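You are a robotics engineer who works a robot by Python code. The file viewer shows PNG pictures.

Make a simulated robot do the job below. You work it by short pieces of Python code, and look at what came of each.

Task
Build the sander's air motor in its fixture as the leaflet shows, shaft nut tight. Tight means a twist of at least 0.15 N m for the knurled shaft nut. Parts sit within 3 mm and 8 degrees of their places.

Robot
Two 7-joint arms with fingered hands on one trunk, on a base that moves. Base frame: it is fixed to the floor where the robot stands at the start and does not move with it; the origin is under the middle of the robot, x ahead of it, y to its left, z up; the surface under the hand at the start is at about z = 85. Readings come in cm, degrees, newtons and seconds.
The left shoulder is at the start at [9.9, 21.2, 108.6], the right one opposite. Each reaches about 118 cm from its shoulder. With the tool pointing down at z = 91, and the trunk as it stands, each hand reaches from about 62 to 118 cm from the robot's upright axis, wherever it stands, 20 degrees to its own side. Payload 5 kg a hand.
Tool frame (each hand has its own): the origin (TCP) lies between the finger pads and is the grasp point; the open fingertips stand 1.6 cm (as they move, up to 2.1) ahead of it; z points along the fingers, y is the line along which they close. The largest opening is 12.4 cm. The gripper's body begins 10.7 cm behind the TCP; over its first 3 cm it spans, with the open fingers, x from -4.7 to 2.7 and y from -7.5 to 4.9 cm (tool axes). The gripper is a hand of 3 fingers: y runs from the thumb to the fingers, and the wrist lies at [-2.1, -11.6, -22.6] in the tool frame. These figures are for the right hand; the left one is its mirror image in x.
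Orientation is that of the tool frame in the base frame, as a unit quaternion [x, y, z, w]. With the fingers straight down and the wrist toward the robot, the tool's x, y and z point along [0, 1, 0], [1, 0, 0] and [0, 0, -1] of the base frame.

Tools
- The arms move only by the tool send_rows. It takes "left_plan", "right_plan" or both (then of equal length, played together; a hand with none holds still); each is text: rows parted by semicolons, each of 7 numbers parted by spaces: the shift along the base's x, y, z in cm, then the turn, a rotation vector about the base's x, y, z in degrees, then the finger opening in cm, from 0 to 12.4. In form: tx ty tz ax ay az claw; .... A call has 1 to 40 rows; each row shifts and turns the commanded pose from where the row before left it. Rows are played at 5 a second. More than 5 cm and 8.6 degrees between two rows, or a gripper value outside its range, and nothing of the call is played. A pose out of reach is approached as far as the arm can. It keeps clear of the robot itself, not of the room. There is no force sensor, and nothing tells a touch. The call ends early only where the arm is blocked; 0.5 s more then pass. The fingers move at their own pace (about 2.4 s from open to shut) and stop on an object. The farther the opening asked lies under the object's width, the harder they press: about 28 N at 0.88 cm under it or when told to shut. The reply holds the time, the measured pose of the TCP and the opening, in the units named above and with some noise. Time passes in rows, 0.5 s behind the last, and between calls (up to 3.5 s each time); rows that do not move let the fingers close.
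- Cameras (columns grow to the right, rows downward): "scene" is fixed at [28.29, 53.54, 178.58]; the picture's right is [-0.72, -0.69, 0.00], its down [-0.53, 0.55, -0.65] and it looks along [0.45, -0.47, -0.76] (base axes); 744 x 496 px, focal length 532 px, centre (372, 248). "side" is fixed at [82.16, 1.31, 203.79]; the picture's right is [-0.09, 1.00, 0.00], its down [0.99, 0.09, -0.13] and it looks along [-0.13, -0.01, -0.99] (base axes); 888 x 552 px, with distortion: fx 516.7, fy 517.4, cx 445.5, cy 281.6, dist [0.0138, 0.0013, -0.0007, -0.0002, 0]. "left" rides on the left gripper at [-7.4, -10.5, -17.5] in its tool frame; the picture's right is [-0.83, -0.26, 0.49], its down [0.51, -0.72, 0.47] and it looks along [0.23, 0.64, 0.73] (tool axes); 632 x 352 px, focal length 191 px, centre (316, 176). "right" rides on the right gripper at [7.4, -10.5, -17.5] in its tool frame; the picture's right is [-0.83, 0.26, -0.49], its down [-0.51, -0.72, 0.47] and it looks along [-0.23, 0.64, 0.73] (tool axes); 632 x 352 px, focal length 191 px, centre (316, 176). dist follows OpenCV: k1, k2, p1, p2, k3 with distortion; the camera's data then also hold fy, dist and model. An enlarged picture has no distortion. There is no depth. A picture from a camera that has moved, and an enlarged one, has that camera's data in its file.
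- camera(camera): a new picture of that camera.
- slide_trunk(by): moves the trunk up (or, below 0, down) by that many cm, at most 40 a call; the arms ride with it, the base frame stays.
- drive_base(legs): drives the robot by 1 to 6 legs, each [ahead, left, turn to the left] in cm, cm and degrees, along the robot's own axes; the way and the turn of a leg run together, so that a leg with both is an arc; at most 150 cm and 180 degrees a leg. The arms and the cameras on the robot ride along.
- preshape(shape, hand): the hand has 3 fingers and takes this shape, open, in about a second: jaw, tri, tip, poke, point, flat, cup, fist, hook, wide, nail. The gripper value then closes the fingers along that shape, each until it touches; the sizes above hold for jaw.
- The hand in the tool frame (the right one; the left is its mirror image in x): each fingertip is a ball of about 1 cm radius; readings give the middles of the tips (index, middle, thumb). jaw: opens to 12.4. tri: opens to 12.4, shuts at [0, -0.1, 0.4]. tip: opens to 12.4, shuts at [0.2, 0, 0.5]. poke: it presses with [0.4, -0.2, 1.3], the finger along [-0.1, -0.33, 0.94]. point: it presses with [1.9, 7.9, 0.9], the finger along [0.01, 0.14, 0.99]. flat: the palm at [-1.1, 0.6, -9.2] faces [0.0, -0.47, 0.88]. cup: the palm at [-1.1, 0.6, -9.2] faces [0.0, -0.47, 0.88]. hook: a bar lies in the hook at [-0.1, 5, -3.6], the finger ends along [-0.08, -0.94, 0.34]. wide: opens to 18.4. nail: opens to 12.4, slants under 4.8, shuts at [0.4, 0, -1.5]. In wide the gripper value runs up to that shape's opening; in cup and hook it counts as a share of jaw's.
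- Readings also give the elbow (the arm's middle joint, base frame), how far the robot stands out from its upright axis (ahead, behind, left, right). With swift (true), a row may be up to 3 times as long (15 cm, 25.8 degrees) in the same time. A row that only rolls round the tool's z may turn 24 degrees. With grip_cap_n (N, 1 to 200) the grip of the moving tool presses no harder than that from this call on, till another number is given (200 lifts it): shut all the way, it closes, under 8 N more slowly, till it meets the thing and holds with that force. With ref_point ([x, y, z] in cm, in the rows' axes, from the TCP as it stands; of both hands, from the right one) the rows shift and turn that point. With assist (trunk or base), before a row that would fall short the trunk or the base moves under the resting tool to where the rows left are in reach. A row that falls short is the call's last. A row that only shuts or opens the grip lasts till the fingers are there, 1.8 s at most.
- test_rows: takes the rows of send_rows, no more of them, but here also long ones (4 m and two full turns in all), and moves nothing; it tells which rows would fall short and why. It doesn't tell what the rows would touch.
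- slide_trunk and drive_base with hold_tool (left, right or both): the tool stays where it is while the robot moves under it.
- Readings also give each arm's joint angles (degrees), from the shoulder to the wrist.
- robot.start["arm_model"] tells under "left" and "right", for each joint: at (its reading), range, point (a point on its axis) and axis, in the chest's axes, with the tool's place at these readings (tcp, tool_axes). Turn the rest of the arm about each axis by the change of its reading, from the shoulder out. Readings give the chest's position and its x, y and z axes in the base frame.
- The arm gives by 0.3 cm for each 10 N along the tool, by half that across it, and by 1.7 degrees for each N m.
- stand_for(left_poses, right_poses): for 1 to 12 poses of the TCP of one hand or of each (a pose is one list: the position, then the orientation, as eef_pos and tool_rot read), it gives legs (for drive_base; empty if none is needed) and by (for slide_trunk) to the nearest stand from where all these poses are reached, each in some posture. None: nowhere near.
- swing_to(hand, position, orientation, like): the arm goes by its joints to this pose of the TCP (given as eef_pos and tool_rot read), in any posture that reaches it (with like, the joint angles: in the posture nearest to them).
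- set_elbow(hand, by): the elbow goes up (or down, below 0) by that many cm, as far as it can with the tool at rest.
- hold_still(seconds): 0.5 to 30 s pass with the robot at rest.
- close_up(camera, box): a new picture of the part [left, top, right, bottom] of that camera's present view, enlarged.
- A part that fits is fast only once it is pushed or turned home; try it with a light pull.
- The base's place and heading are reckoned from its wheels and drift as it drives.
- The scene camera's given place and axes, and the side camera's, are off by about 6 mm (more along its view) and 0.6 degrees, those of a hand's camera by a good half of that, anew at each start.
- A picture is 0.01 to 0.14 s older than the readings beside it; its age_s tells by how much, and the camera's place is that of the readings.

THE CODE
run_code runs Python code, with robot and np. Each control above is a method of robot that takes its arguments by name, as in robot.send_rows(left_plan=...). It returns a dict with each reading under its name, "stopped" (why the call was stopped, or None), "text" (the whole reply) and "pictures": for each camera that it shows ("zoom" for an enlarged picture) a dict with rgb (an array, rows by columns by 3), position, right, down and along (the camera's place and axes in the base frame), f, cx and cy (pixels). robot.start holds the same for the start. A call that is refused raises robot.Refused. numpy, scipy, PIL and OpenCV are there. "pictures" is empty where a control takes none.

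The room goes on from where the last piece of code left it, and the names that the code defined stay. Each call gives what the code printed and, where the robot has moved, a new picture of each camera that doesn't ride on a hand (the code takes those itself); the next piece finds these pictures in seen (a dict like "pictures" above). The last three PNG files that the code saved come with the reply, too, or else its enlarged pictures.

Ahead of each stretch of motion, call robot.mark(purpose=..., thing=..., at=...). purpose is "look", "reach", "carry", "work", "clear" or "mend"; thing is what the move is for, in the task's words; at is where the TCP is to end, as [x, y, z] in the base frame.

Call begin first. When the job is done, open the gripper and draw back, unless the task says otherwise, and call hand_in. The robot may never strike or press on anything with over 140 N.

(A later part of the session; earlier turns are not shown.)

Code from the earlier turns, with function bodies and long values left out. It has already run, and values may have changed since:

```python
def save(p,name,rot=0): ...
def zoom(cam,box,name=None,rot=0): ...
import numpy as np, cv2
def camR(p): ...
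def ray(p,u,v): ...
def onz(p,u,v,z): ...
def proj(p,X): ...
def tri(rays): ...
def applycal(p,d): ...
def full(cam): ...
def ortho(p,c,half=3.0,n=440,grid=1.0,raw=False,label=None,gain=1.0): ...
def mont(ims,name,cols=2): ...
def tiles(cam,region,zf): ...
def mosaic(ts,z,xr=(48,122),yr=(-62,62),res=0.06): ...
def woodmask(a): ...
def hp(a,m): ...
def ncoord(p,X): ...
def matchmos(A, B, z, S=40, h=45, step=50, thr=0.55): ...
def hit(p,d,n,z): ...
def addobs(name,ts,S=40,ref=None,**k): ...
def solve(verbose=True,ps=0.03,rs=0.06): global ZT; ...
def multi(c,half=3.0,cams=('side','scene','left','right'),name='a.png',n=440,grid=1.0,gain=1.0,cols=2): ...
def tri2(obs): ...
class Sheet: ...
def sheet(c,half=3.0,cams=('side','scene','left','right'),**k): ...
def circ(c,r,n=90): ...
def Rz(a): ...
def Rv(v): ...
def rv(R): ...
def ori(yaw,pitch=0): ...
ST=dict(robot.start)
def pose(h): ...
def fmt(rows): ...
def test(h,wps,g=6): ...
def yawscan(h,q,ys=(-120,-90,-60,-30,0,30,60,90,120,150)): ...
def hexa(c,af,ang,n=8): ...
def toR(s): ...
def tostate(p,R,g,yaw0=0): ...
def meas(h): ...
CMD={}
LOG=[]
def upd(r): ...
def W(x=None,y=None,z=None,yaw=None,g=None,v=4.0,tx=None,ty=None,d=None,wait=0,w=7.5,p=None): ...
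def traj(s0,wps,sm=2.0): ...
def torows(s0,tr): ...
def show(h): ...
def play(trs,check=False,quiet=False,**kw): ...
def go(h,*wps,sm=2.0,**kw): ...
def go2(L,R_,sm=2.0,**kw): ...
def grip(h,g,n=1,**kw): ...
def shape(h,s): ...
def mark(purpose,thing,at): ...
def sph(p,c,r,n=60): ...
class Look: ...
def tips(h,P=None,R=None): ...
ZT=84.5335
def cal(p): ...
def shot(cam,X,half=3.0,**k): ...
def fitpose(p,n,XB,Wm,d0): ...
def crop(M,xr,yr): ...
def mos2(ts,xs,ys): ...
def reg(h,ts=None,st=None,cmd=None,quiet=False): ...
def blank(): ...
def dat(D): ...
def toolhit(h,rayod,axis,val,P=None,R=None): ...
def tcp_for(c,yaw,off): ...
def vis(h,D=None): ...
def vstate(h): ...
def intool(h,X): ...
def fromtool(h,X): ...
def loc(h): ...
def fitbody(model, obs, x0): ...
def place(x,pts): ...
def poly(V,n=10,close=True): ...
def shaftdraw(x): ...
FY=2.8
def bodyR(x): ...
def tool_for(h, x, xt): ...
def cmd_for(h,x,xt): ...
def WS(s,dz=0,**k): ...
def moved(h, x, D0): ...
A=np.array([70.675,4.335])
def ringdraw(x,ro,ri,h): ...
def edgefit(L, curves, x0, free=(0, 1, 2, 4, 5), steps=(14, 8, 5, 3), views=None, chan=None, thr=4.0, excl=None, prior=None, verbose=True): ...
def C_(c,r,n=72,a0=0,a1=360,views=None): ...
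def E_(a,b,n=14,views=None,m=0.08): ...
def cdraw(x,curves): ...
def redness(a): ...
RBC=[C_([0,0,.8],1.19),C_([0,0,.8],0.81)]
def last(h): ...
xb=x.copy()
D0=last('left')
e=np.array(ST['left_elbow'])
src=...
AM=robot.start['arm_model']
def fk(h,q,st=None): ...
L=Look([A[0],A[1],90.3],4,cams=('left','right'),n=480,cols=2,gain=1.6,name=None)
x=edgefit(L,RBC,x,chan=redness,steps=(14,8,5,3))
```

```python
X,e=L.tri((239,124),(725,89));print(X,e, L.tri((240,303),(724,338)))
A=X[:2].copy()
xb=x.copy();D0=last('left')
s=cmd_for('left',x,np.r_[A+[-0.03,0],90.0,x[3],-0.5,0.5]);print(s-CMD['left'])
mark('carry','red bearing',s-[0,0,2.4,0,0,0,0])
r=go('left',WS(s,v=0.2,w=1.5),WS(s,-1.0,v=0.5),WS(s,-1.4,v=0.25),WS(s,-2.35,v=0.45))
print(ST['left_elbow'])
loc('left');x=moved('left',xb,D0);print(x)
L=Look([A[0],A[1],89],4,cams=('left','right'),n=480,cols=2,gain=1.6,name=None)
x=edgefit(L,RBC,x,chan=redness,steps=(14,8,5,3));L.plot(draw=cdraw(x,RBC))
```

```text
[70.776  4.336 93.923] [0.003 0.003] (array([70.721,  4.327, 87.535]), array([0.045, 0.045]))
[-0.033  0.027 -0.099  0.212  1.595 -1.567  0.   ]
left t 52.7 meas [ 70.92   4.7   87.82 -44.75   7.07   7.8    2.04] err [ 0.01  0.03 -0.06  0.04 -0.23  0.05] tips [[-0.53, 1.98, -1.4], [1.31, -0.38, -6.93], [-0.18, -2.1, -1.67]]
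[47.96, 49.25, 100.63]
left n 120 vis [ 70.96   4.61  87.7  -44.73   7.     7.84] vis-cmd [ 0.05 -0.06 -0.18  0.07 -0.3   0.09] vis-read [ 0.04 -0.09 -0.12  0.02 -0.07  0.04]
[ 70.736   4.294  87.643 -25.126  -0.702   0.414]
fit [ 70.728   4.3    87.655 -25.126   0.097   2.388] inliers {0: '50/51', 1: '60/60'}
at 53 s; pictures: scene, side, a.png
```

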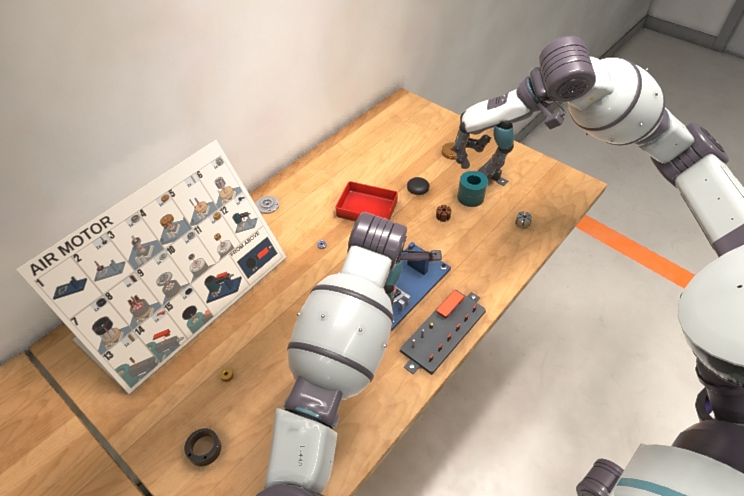

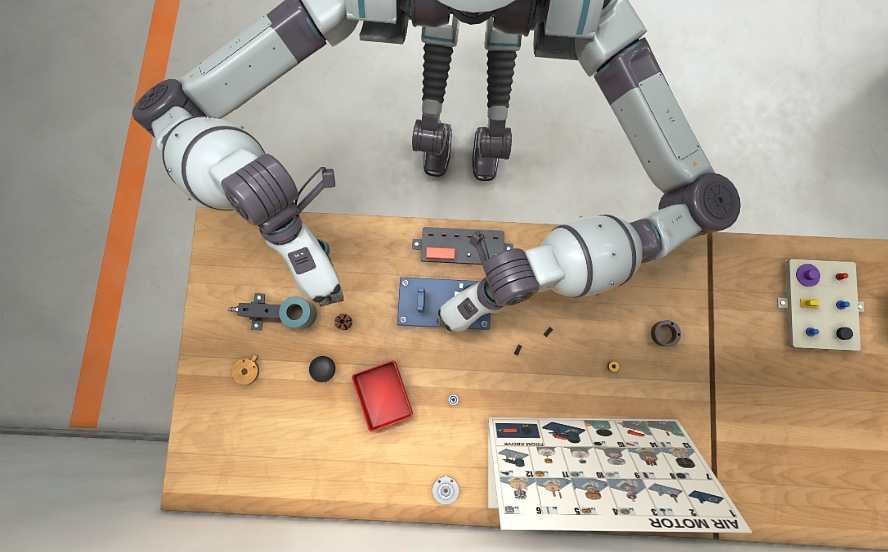

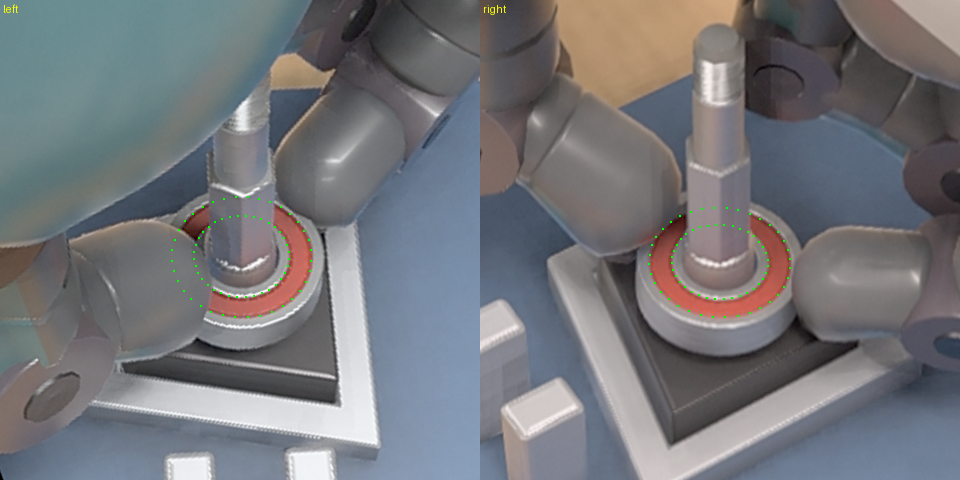

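```python
r=go('left',W(d=[0,0,-0.25],v=0.25),sm=1,quiet=True)
mark('clear','red bearing',[73,25,94])
r=go('left',W(g=3.6,wait=2),sm=1,grip_cap_n=200)
FP=np.array([90.743,-43.338])
for y in(10,15,18,21,25):
    r=test('right',[([FP[0],FP[1],93],ori(y)),([FP[0],FP[1],86.4],ori(y))]);print(y,r['text'][:260])
L=Look([A[0],A[1],90],5,cams=('left','right'),n=440,cols=2,gain=1.6,draw=cdraw(np.r_[A,87.6,0,0,0],RBC))
```

```text
left t 55.9 meas [ 71.02   4.64  87.53 -44.75   7.18   7.84   3.72] err [ 0.11 -0.03 -0.1   0.04 -0.12  0.09] tips [[-0.36, 2.91, -1.47], [1.36, -0.28, -5.74], [-0.29, -2.91, -1.68]]
10 every row is in reach
right fingertips at the last pose, as now bent (base frame): [[93.1, -42.7, 85.9], [90.5, -44.7, 92.1], [88.1, -43.8, 86.0]]
15 right hand would fall short: row 2 (row 2: joint 7 at its end (1 is at the shoulder); short by 5.4 cm and 1.0 degrees; another posture of the arm reaches the last pose; with assist the robot looks for a place from which the rows are in reach)
right fingertips 
18 right hand would fall short: row 1, 2 (row 1: joint 7 at its end (1 is at the shoulder); short by 5.3 cm and 1.0 degrees; another posture of the arm reaches the last pose; with assist the robot looks for a place from which the rows are in reach)
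right fingerti
21 right hand would fall short: row 1, 2 (row 1: joint 7 at its end (1 is at the shoulder); short by 8.9 cm and 2.0 degrees; another posture of the arm reaches the last pose; with assist the robot looks for a place from which the rows are in reach)
right fingerti
25 right hand would fall short: row 1, 2 (row 1: joint 7 at its end (1 is at the shoulder); short by 11.8 cm and 0.0 degrees; another posture of the arm reaches the last pose; with assist the robot looks for a place from which the rows are in reach)
right fingert
at 56 s; pictures: scene, side, a.png
```

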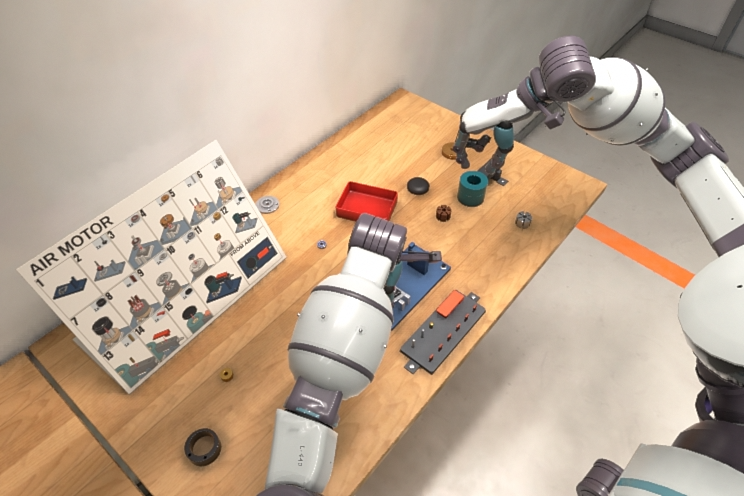

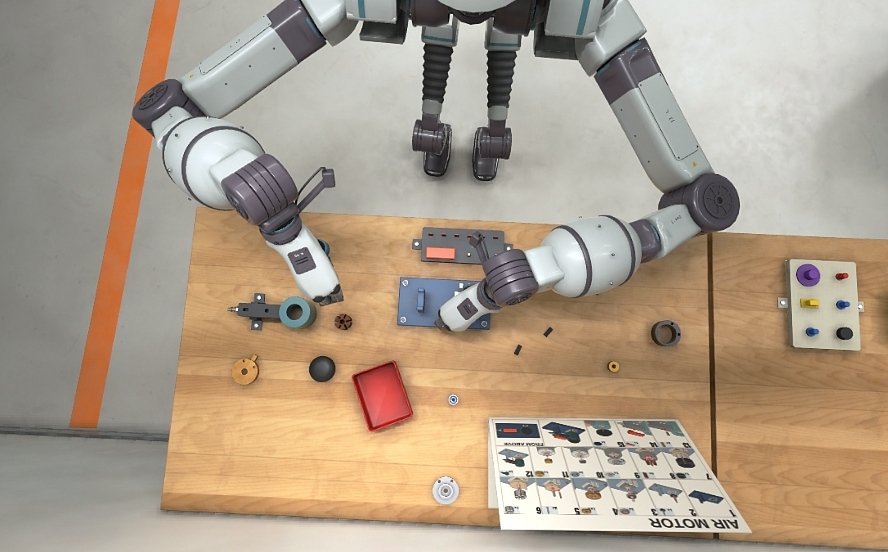

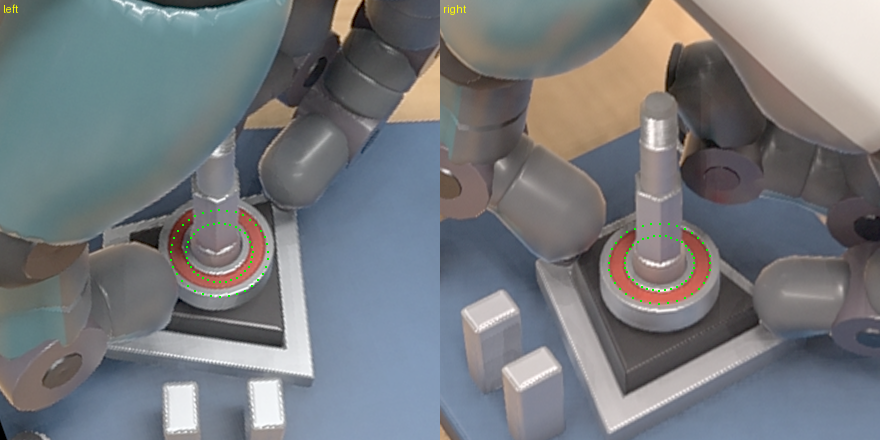

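```python
r=shape('right','tri')
q=tcp_for(FP,11,(0,0.15));print(q)
mark('reach','front plate',[q[0],q[1],86.6])
tl=Rz(11)@np.array([0,-1.3,0]);print(tl)
r=go2([W(d=[0.2,0.2,2],v=1.0),W(z=97,v=2.5),W(73,25,95,yaw=-30,tx=0,ty=0,v=3.5)],[W(q[0],q[1],94,yaw=11,tx=tl[0],ty=tl[1],g=7.6,v=3.5),W(z=88.3,v=1.5)],check=True)
print(ST['left_elbow'],ST['right_elbow'],ST['right_joint angles'])
loc('right')
FPC=[C_([0,0,1.3],2.89,120),C_([0,0,1.3],0.73,40)]+[C_([2.42*np.cos(np.radians(a)),2.42*np.sin(np.radians(a)),1.3],0.3,20) for a in(145,215)]
xp=np.r_[FP,ZT,-24.1,0,0]
L=Look([FP[0],FP[1],86.5],6,cams=('right','scene','side'),n=440,cols=3,gain=1.6,draw=cdraw(xp,FPC),balls=[list(t)+[1.0] for t in tips('right',*vis('right'))])
```

```text
right t 56.8 meas [ 70.05 -21.78 106.16  25.16   0.04  -0.16  11.49] err [ 0.05  0.22  0.16  0.16  0.04 -0.16] tips [[1.05, 6.59, 0.62], [-1.35, 6.78, 0.43], [-0.03, -7.15, 0.18]]
[ 90.596 -43.367]
[ 0.248 -1.276  0.   ]
left t 60.5 meas [ 73.02  25.03  94.67 -29.74  -0.2   -0.12   3.58] err [ 0.02  0.03 -0.33  0.26 -0.2  -0.12] tips [[-0.36, 2.74, -1.47], [1.36, -0.28, -5.74], [-0.29, -2.91, -1.68]]
right t 60.5 meas [ 90.53 -43.25  88.35  11.03   0.3   -1.44   7.79] err [-0.07  0.12  0.05  0.03  0.05 -0.16] tips [[1.17, 4.77, 0.57], [-1.3, 4.82, 0.5], [0.02, -4.96, 0.39]]
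[34.25, 62.41, 104.03] [38.22, -58.46, 97.33] [99.4, 53.7, -45.4, 82.2, -114.6, 71.0, -171.9]
right n 159 vis [ 90.89 -43.24  88.48  11.     0.53  -1.54] vis-cmd [ 0.29  0.13  0.18  0.    0.28 -0.26] vis-read [ 0.36  0.01  0.13 -0.03  0.23 -0.1 ]
at 61 s; pictures: scene, side, a.png
```

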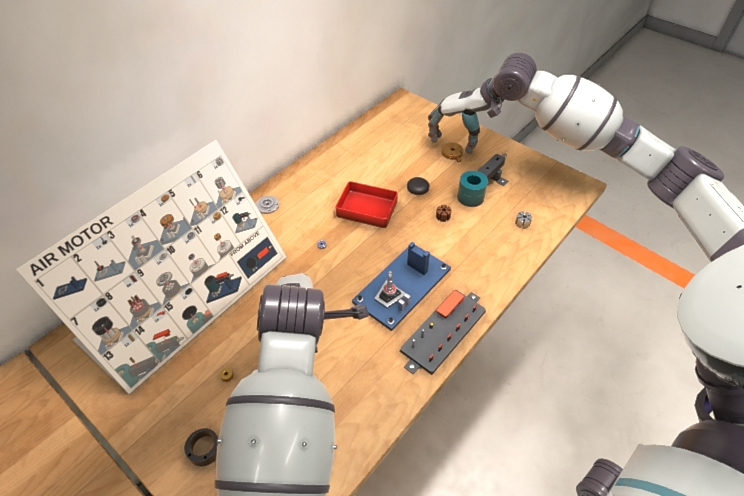

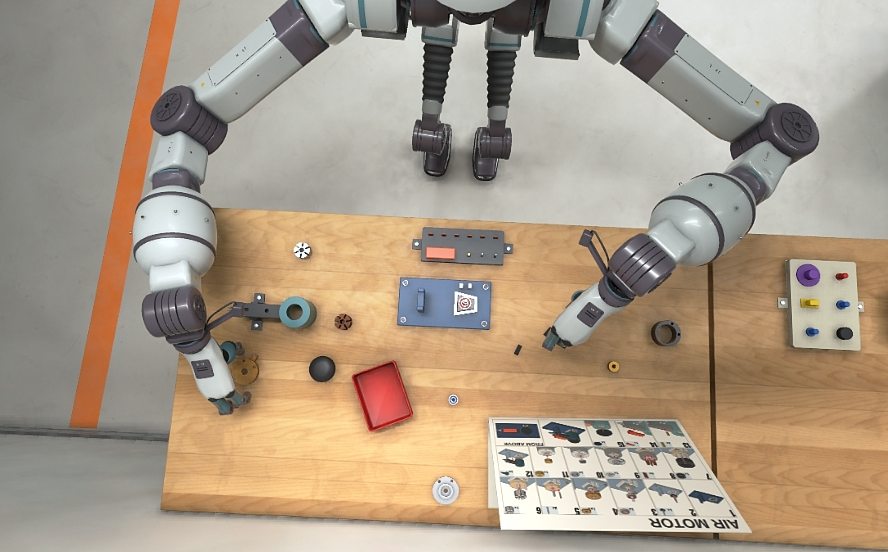

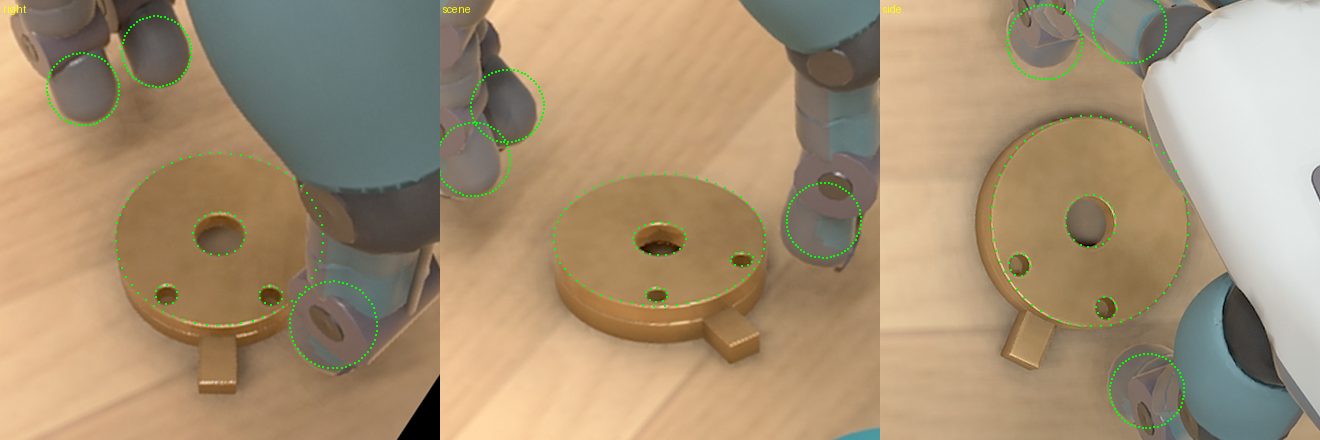

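```python
r=go('right',W(d=[-0.26,-0.11,-1.0],g=7.0,v=0.8),W(z=86.35,v=0.5))
v=loc('right')
L=Look([FP[0],FP[1],85.5],6,cams=('right','scene','side'),n=440,cols=3,gain=1.6,draw=cdraw(xp,FPC))
```

```text
right t 61.9 meas [ 90.28 -43.31  86.7   11.03   0.3   -1.44   7.1 ] err [-0.06  0.17  0.35  0.03  0.05 -0.16] tips [[1.28, 4.51, 0.48], [-1.17, 4.58, 0.44], [0.0, -4.66, 0.43]]
right n 151 vis [ 90.55 -43.3   86.7   11.02   0.53  -1.54] vis-cmd [ 0.21  0.17  0.35  0.02  0.28 -0.27] vis-read [ 0.27  0.01  0.   -0.02  0.22 -0.11]
at 62 s; pictures: scene, side, a.png
```

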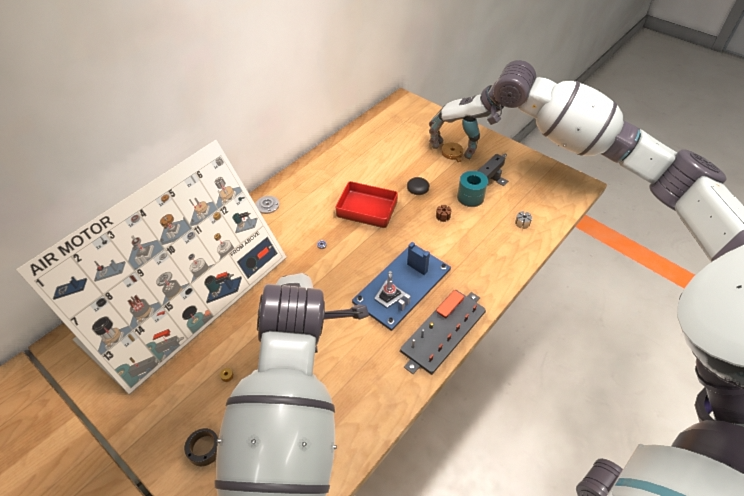

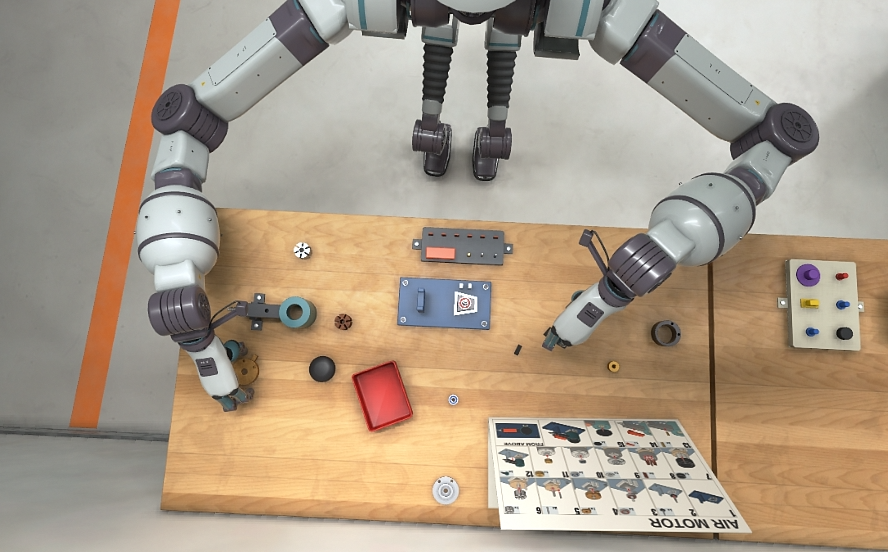

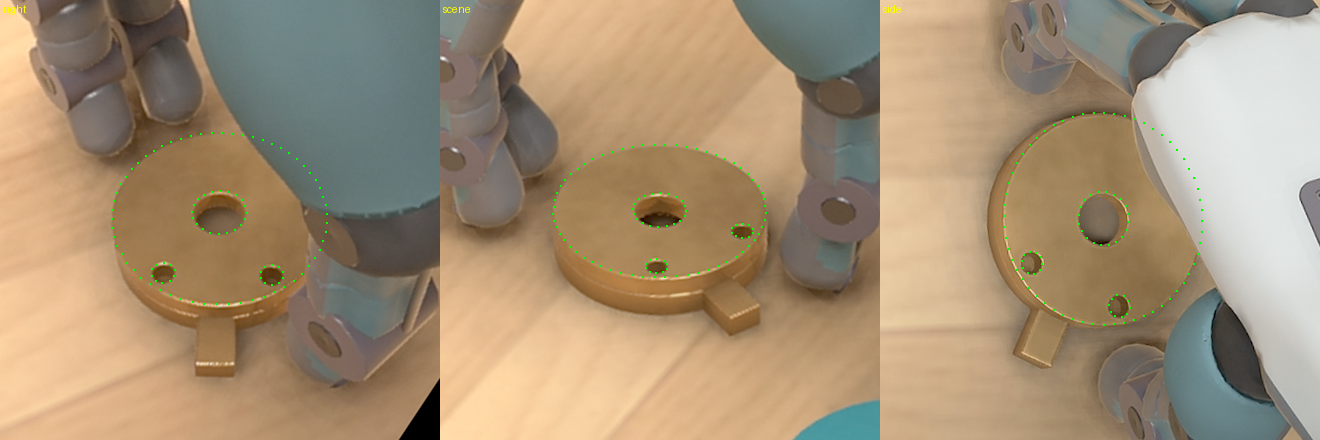

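```python
r=go('right',W(z=86.47,g=6.3),sm=1,quiet=True,grip_cap_n=20)
r=grip('right',0,n=3,grip_cap_n=20)
mark('carry','front plate',[A[0],A[1],89.8])
r=go('right',W(z=88.5,v=0.7))
v=loc('right')
L=Look([FP[0],FP[1],87.5],5,cams=('right','scene','side'),n=440,cols=3,gain=1.6,name=None)
x=edgefit(L,FPC,np.r_[FP,ZT+2,-24.1,0,0],free=range(6),steps=(20,14,8,5,3));L.plot(draw=cdraw(x,FPC))
print(intool('right',x[:3]))
```

```text
right t 64.7 meas [ 90.28 -43.36  86.74  11.03   0.36  -1.19   4.84] err [-0.06  0.12  0.27  0.03  0.11  0.09] tips [[1.24, 3.35, 0.45], [-1.24, 3.12, 0.52], [0.01, -3.68, 0.45]]
right t 66.2 meas [ 90.45 -43.32  88.58  10.96   0.48  -1.58   4.76] err [ 0.11  0.16  0.08 -0.04  0.23 -0.31] tips [[1.24, 3.35, 0.45], [-1.24, 3.12, 0.52], [0.01, -3.68, 0.45]]
right n 160 vis [ 90.62 -43.34  88.59  11.01   0.55  -1.55] vis-cmd [ 0.29  0.14  0.09  0.01  0.31 -0.27] vis-read [ 0.17 -0.02  0.01  0.05  0.08  0.04]
fit [ 90.823 -43.259  86.391 -25.03   -0.421  -0.663] inliers {0: '63/70', 1: '89/94', 2: '112/121'}
[0.029 0.147 2.207]
at 66 s; pictures: scene, side, a.png
```

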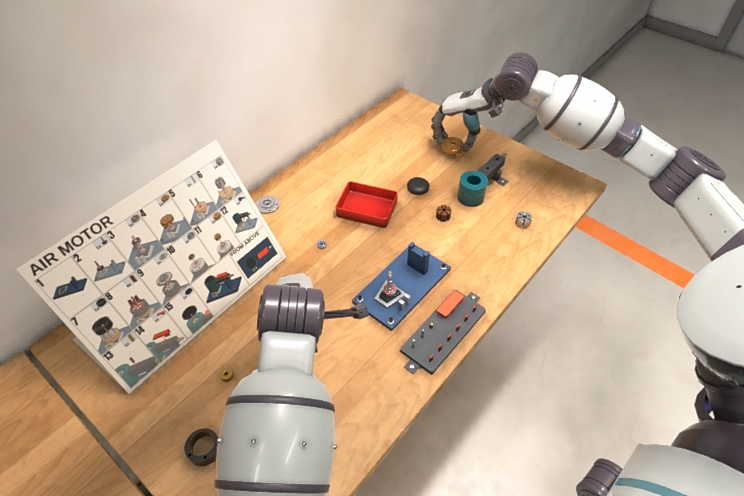

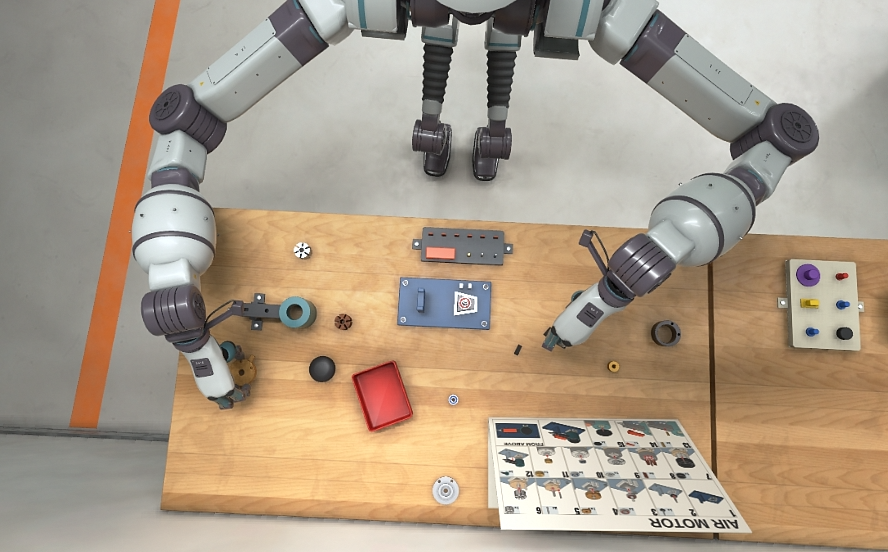

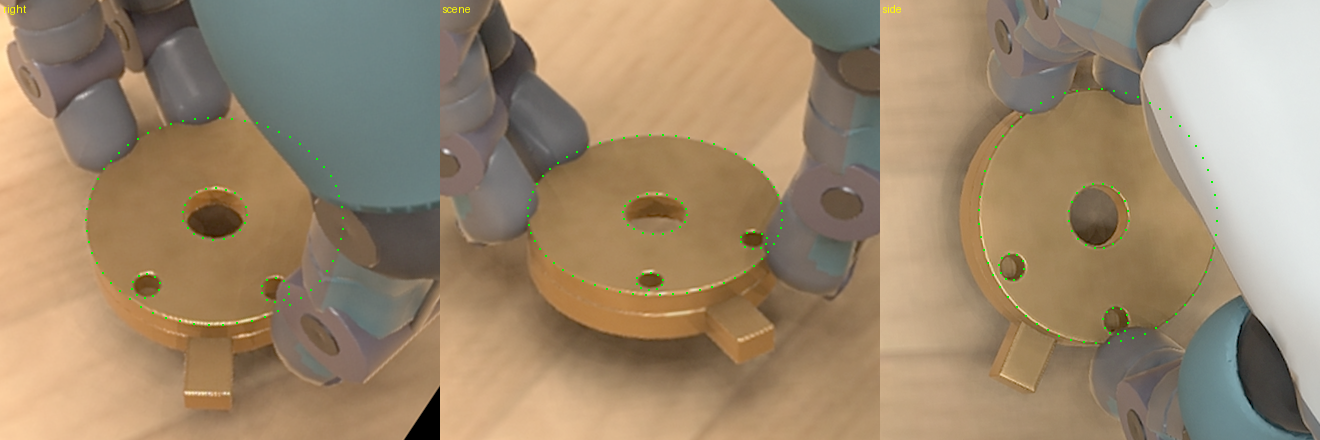

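```python
OFF={'right':np.array([-0.13,0.19,0.03,0.02,0.1,-0.05,0]),'left':np.array([0.08,0.03,-0.05,0.03,0,-0.16,0])}
def cmd_fix(h,x,xt):
    s=tool_for(h,x,xt)-OFF[h];s[6]=CMD[h][6];return s
xb=x.copy();D0=last('right')
s=cmd_fix('right',x,np.r_[A,94.4,FY,0,0]);print(s)
m=CMD['right']+0.55*(s-CMD['right'])
r=go('right',W(d=[0,2,5],v=2),W(m[0],m[1],98.3,yaw=m[3]-6,tx=m[4],ty=m[5],v=3.5),WS(s,1.6,v=3),WS(s,v=0.8),sm=3,check=True)
print(ST['right_elbow'],ST['right_joint angles'])
loc('right');loc('left');x=moved('right',xb,D0);print(x)
L=Look([A[0],A[1],94.5],4.8,cams=('right','scene','left'),n=440,cols=3,gain=1.6,name=None)
x=edgefit(L,FPC,x,free=range(6),steps=(14,8,5,3));L.plot(draw=cdraw(x,FPC)+[circ([A[0],A[1],91.3],.58,24),circ([A[0],A[1],88.4],1.39,40)])
```

```text
[70.798  3.982 96.573 38.813  1.174 -0.275  0.   ]
right t 71.4 meas [70.7   4.29 96.55 38.92  1.18  0.07  4.77] err [-0.1   0.31 -0.02  0.11  0.    0.35] tips [[1.13, 3.34, 0.56], [-1.21, 3.16, 0.46], [0.01, -3.68, 0.45]]
[51.48, -42.24, 97.48] [108.1, 29.5, -54.8, 113.7, -117.3, 88.3, -146.2]
right n 162 vis [70.66  4.21 96.57 38.88  1.33 -0.1 ] vis-cmd [-0.14  0.22 -0.01  0.07  0.15  0.18] vis-read [-0.04 -0.08  0.02 -0.04  0.15 -0.17]
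left n 172 vis [ 72.95  24.98  94.53 -29.78  -0.16  -0.03] vis-cmd [-0.05 -0.02 -0.47  0.22 -0.16 -0.03] vis-read [-0.09 -0.05 -0.13 -0.04  0.04  0.08]
[70.761  4.373 94.362  2.852  0.053  0.225]
fit [70.755  4.375 94.368  3.84  -0.654 -0.13 ] inliers {0: '64/78', 1: '94/104', 2: '105/110'}
at 71 s; pictures: scene, side, a.png
```

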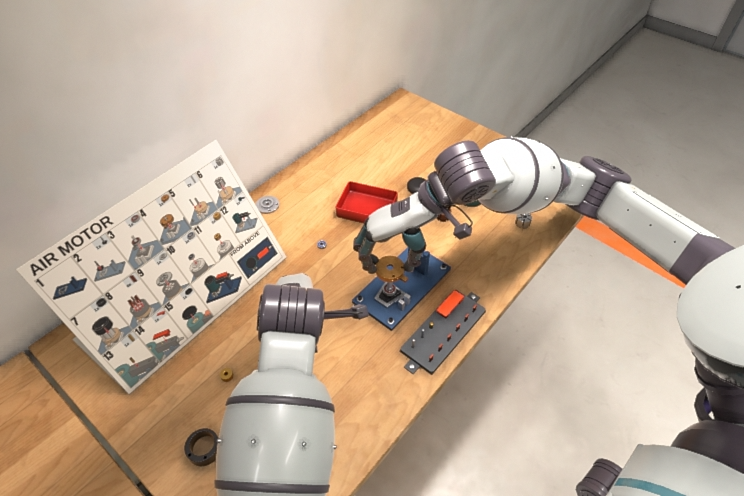

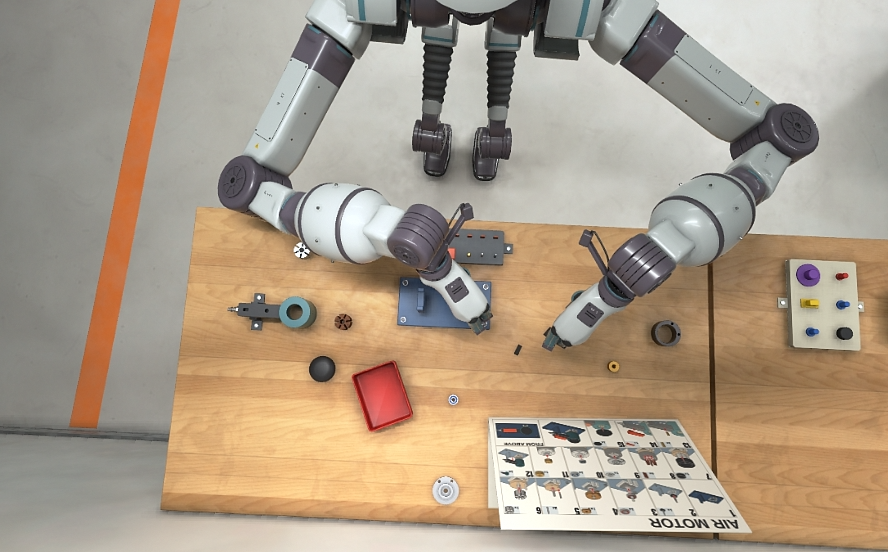

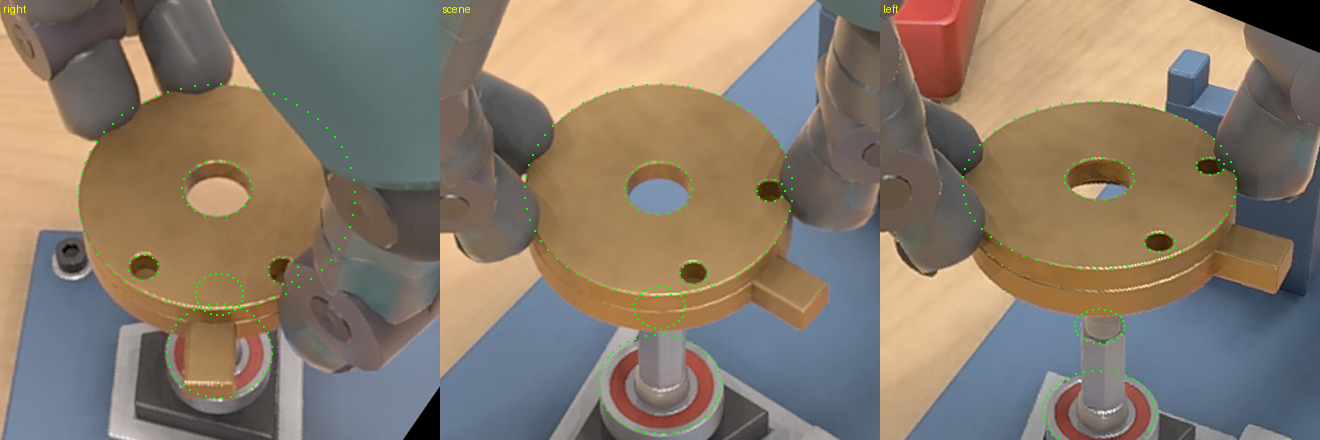

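```python
L2=Look([A[0],A[1],88.4],2.2,cams=('right','scene','left'),n=360,cols=3,gain=1.6,name=None)
xr=edgefit(L2,RBC,np.r_[A,87.6,0,0,0],chan=redness,steps=(10,5,3),views=(1,2),free=(0,1,2))
print(intool('right',x[:3]))
A=xr[:2].copy()
xb=x.copy();D0=last('right')
s=cmd_for('right',x,np.r_[A,94.0,FY,0,0]);print(s-CMD['right'])
r=go('right',WS(s,v=0.4),WS(s,-5.25,v=1.0))
print(ST['right_elbow'])
loc('right');x=moved('right',xb,D0);print(x)
L=Look([A[0],A[1],89],4.8,cams=('right','scene','left'),n=440,cols=3,gain=1.6,name=None)
x=edgefit(L,FPC,x,free=range(6),steps=(8,5,3));L.plot(draw=cdraw(x,FPC))
```

```text
fit [70.726  4.317 87.567  0.     0.     0.   ] inliers {1: '16/20', 2: '50/51'}
[0.035 0.143 2.201]
[-0.027 -0.081 -0.37  -1.042  0.654  0.094  0.   ]
right t 73.6 meas [70.71  4.19 91.19 37.79  1.95 -0.19  4.77] err [-0.06  0.29  0.24  0.02  0.12 -0.01] tips [[1.13, 3.34, 0.56], [-1.21, 3.16, 0.46], [0.01, -3.68, 0.45]]
[50.06, -43.35, 93.64]
right n 180 vis [70.64  4.09 91.13 37.87  2.07 -0.13] vis-cmd [-0.13  0.19  0.17  0.1   0.24  0.05] vis-read [-0.07 -0.1  -0.06  0.08  0.12  0.06]
[70.732  4.282 88.933  2.828  0.086 -0.127]
fit [70.733  4.285 88.938  2.87  -0.108 -0.395] inliers {0: '69/79', 1: '101/105', 2: '96/101'}
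at 74 s; pictures: scene, side, a.png
```

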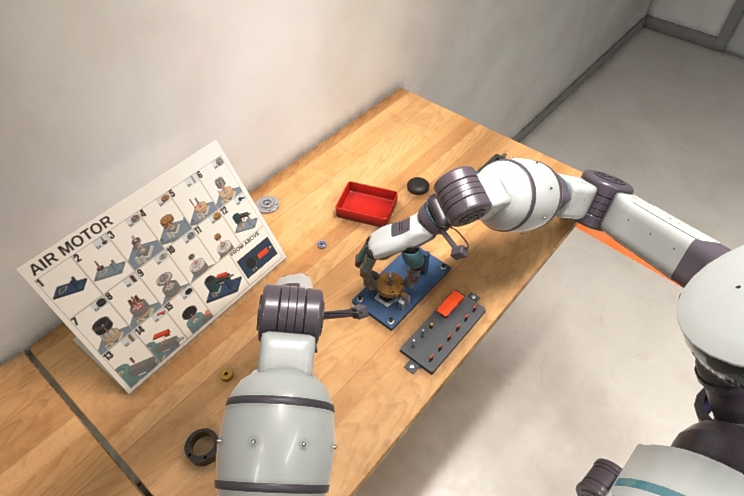

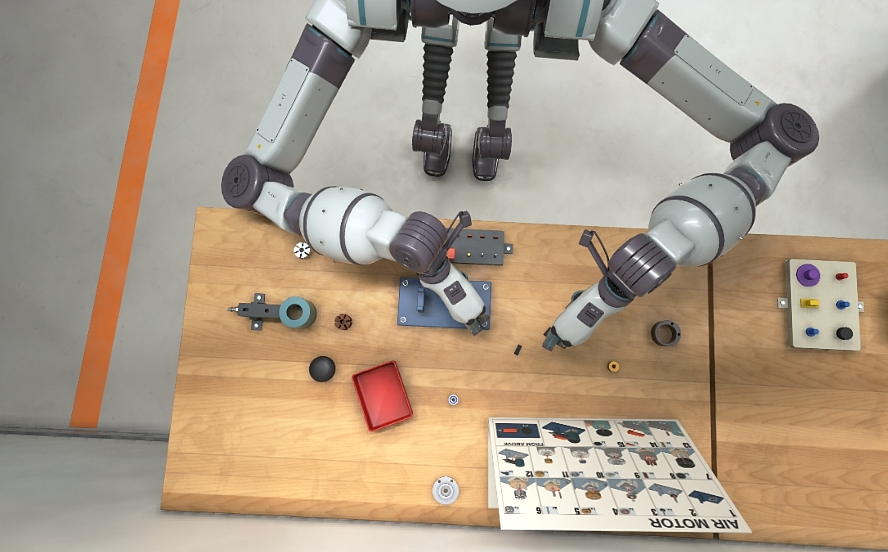

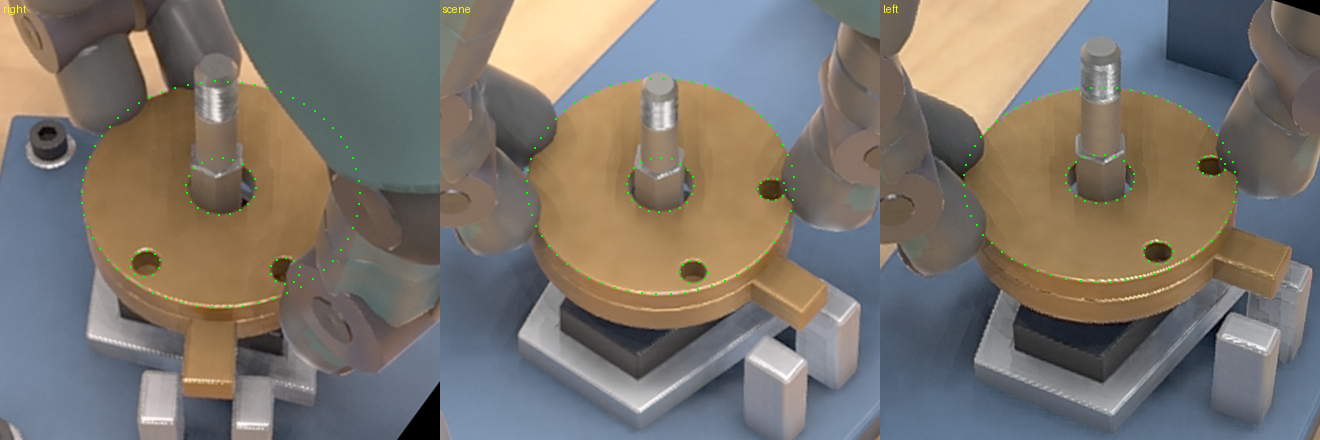

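```python
xb=x.copy();D0=last('right')
s=cmd_for('right',x,np.r_[A,88.7,FY,0,0]);print(s-CMD['right'])
r=go('right',WS(s,v=0.3),WS(s,-1.35,v=0.3))
print(ST['right_elbow'])
loc('right');x=moved('right',xb,D0);print(x)
L=Look([A[0],A[1],88.5],4.8,cams=('right','scene','left'),n=440,cols=3,gain=1.6,name=None)
x=edgefit(L,FPC,x,free=range(6),steps=(14,8,5,3));L.plot(draw=cdraw(x,FPC))
```

```text
[ 0.008  0.028 -0.237 -0.077  0.108  0.392  0.   ]
right t 75.3 meas [70.8   4.2  89.83 37.79  2.05 -0.24  4.82] err [ 0.02  0.27  0.46  0.1   0.11 -0.45] tips [[1.13, 3.34, 0.56], [-1.17, 3.22, 0.45], [0.04, -3.71, 0.31]]
[49.75, -43.18, 93.25]
right n 179 vis [70.69  4.23 89.84 37.91  2.12 -0.17] vis-cmd [-0.09  0.3   0.47  0.21  0.19 -0.38] vis-read [-0.11  0.03  0.01  0.11  0.07  0.07]
[70.786  4.429 87.65   2.904 -0.051 -0.438]
fit [70.768  4.411 87.74   3.183  0.181 -0.514] inliers {0: '61/70', 1: '91/97', 2: '21/31'}
at 75 s; pictures: scene, side, a.png
```

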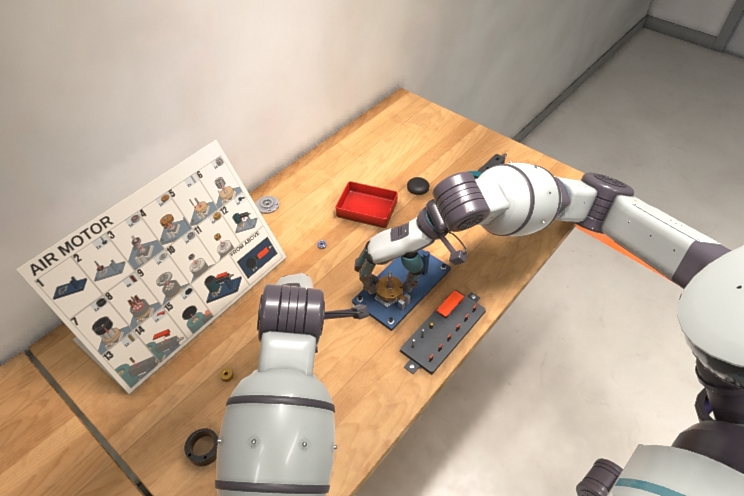

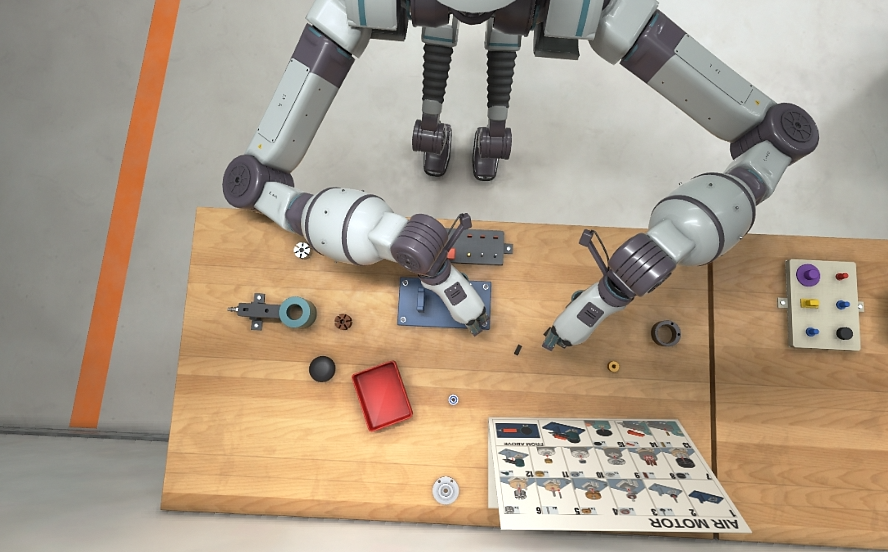

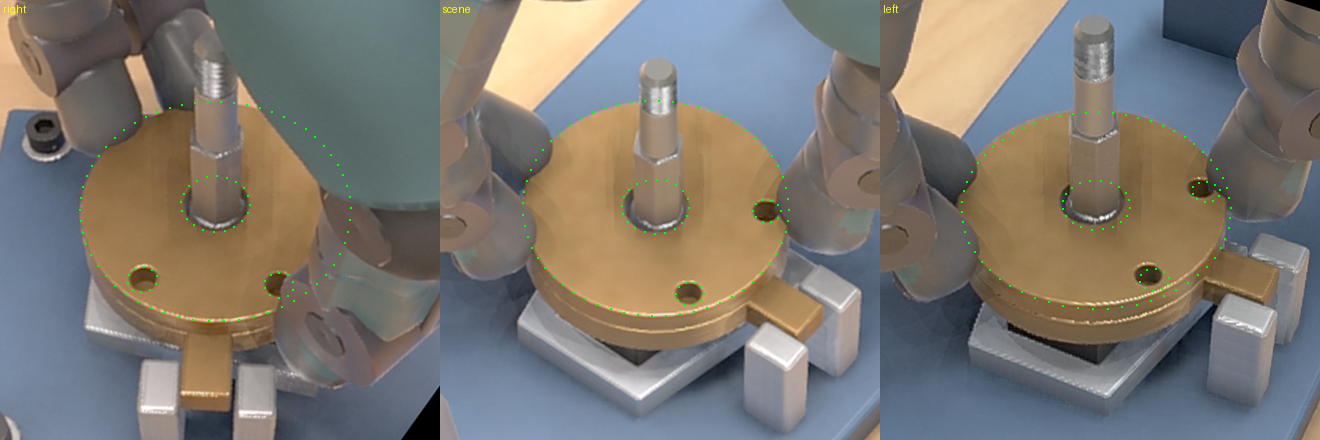

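```python
PIN1=np.array([59.03,10.325]);PIN2=np.array([59.18,7.30])
def tiltfor(yaw,pitch): t=Rz(yaw)@np.array([0,pitch,0]);return dict(tx=t[0],ty=t[1])
def target(h,c,off,yaw,pitch,of=None):
    t=tiltfor(yaw,pitch);s=np.r_[0,0,0,yaw,t['tx'],t['ty'],CMD[h][6]];s[:3]=np.array(c)-toR(s)@np.array(off);return s-(OFF[h] if of is None else of)
mark('clear','front plate',[70.7,4.2,97.5])
r=go('right',W(d=[0,0,0.25],g=6.8,wait=2),sm=1,quiet=True,grip_cap_n=200)
s=target('right',[PIN1[0],PIN1[1],87.5],(0.0,0.1,0.95),35,-2.5);print(s)
mark('reach','pin',s)
r=go('right',W(z=97.8,v=2.5),WS(s,7.5,v=3,g=9),check=True,quiet=True)
r=shape('right','tip')
r=go('right',WS(s,5,g=5,v=1),WS(s,2.6,g=2.0,v=1,wait=1))
loc('right');loc('left')
L=Look([A[0],A[1],89],4.2,cams=('side','scene','left'),n=400,cols=3,gain=1.6,name=None)
xfp=edgefit(L,FPC,np.r_[A,87.6,FY,0,0],free=range(6),steps=(14,8,5,3));L.plot('b.png',draw=cdraw(xfp,FPC))
L=Look([PIN1[0],PIN1[1],88.5],3.5,cams=('right','scene','left'),n=440,cols=3,gain=1.6,draw=[circ([PIN1[0],PIN1[1],88.41],.2,12)],balls=[list(t)+[1.0] for t in tips('right',*vis('right'))])
```

```text
[59.044 10.054 88.415 34.98   1.334 -1.998  6.8  ]
right t 81.5 meas [59.03 10.2  95.92 35.23  1.3  -1.97 11.8 ] err [-0.01  0.15  0.01  0.25 -0.03  0.03] tips [[0.13, 6.88, 0.46], [-1.34, -0.48, -4.96], [-0.02, -7.21, 0.17]]
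right t 84.5 meas [58.92 10.12 91.31 35.23  1.3  -1.97  1.94] err [-0.12  0.07  0.3   0.25 -0.03  0.03] tips [[0.2, 1.95, 0.5], [-1.21, -0.4, -5.58], [0.1, -2.15, 0.23]]
right n 180 vis [58.78 10.22 91.19 35.33  1.43 -2.04] vis-cmd [-0.27  0.16  0.17  0.35  0.09 -0.04] vis-read [-0.14  0.1  -0.12  0.1   0.12 -0.07]
left n 194 vis [ 72.93  24.97  94.55 -29.77  -0.15  -0.04] vis-cmd [-0.07 -0.03 -0.45  0.23 -0.15 -0.04] vis-read [-0.09 -0.06 -0.12 -0.03  0.04  0.08]
fit [70.748  4.367 87.742  3.181 -0.099 -0.22 ] inliers {0: '110/130', 1: '77/86', 2: '121/128'}
at 84 s; pictures: scene, side, b.png, a.png
```

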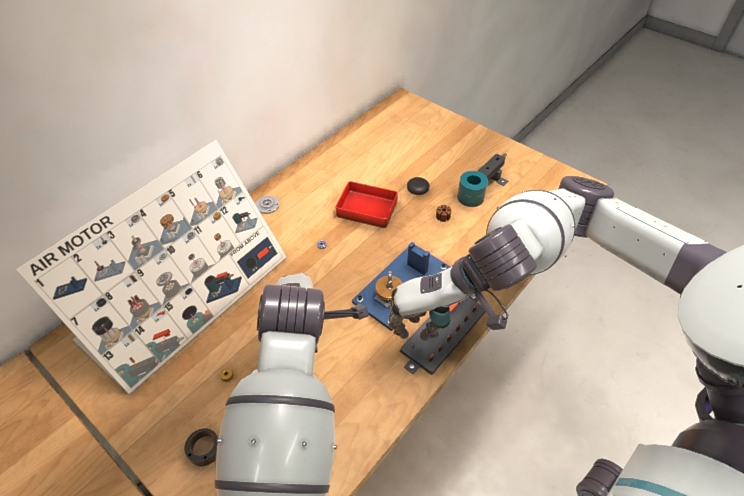

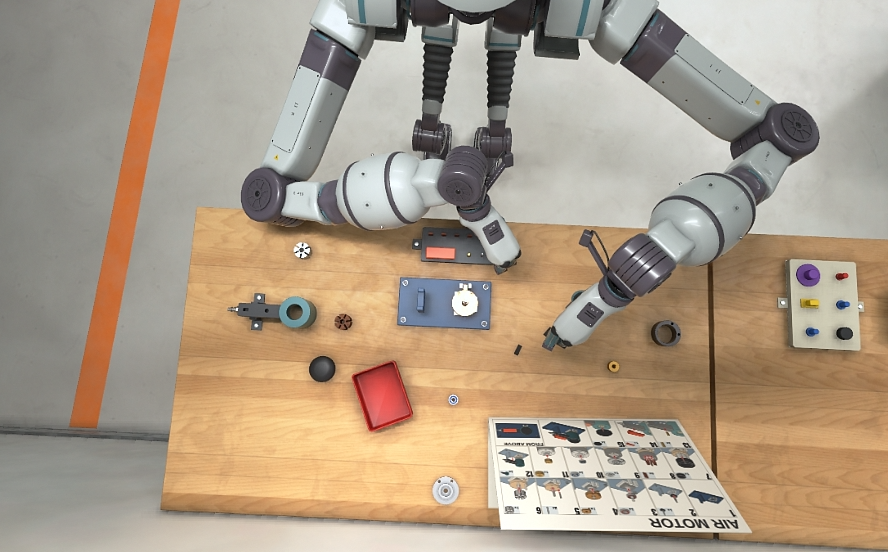

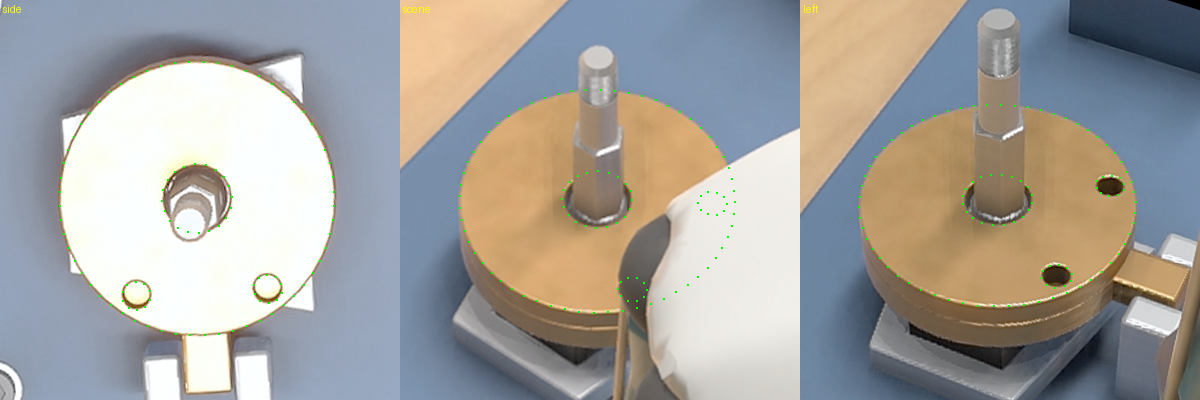

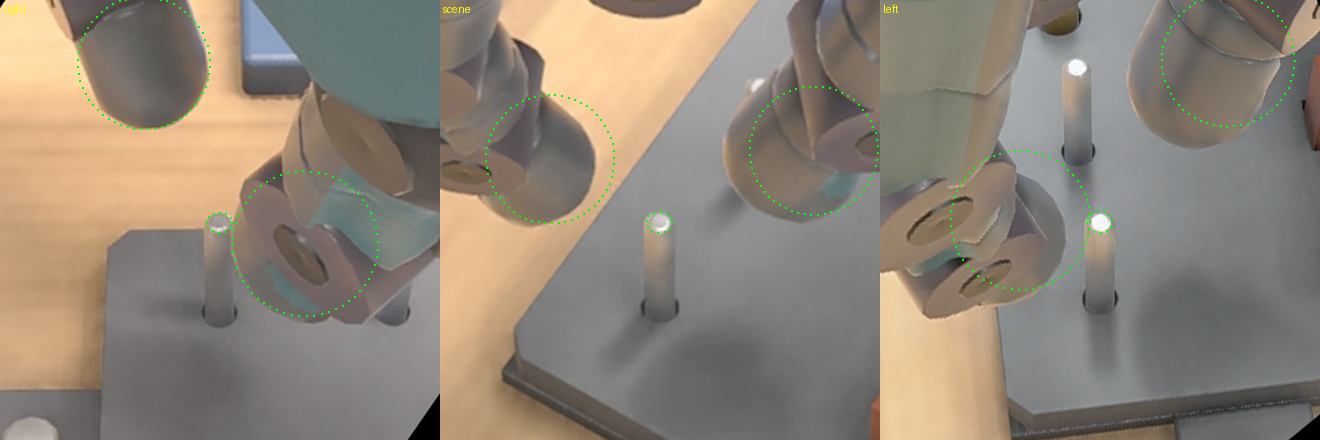

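```python
for nm,uv in(('index',[(149,71),(542,171),(1006,235)]),('thumb',[(309,245),(792,152),(1197,78)])):
    X,e=L.tri(*uv);print(nm,X,intool('right',X),e)
    if nm=='index': Xi=X
    else: Xt=X
L.plot(balls=[list(Xi)+[0.87],list(Xt)+[1.05]])
print(ST['right_elbow'],ST['right_joint angles'])
```

```text
index [60.482 11.496 90.301] [0.058 2.089 0.979] [0.044 0.063 0.02 ]
thumb [57.409  8.968 90.267] [-0.227 -1.877  0.841] [0.034 0.03  0.025]
[52.16, -38.6, 93.99] [104.4, 25.0, -61.9, 129.1, -129.1, 94.8, -126.9]
at 84 s; pictures: a.png
```

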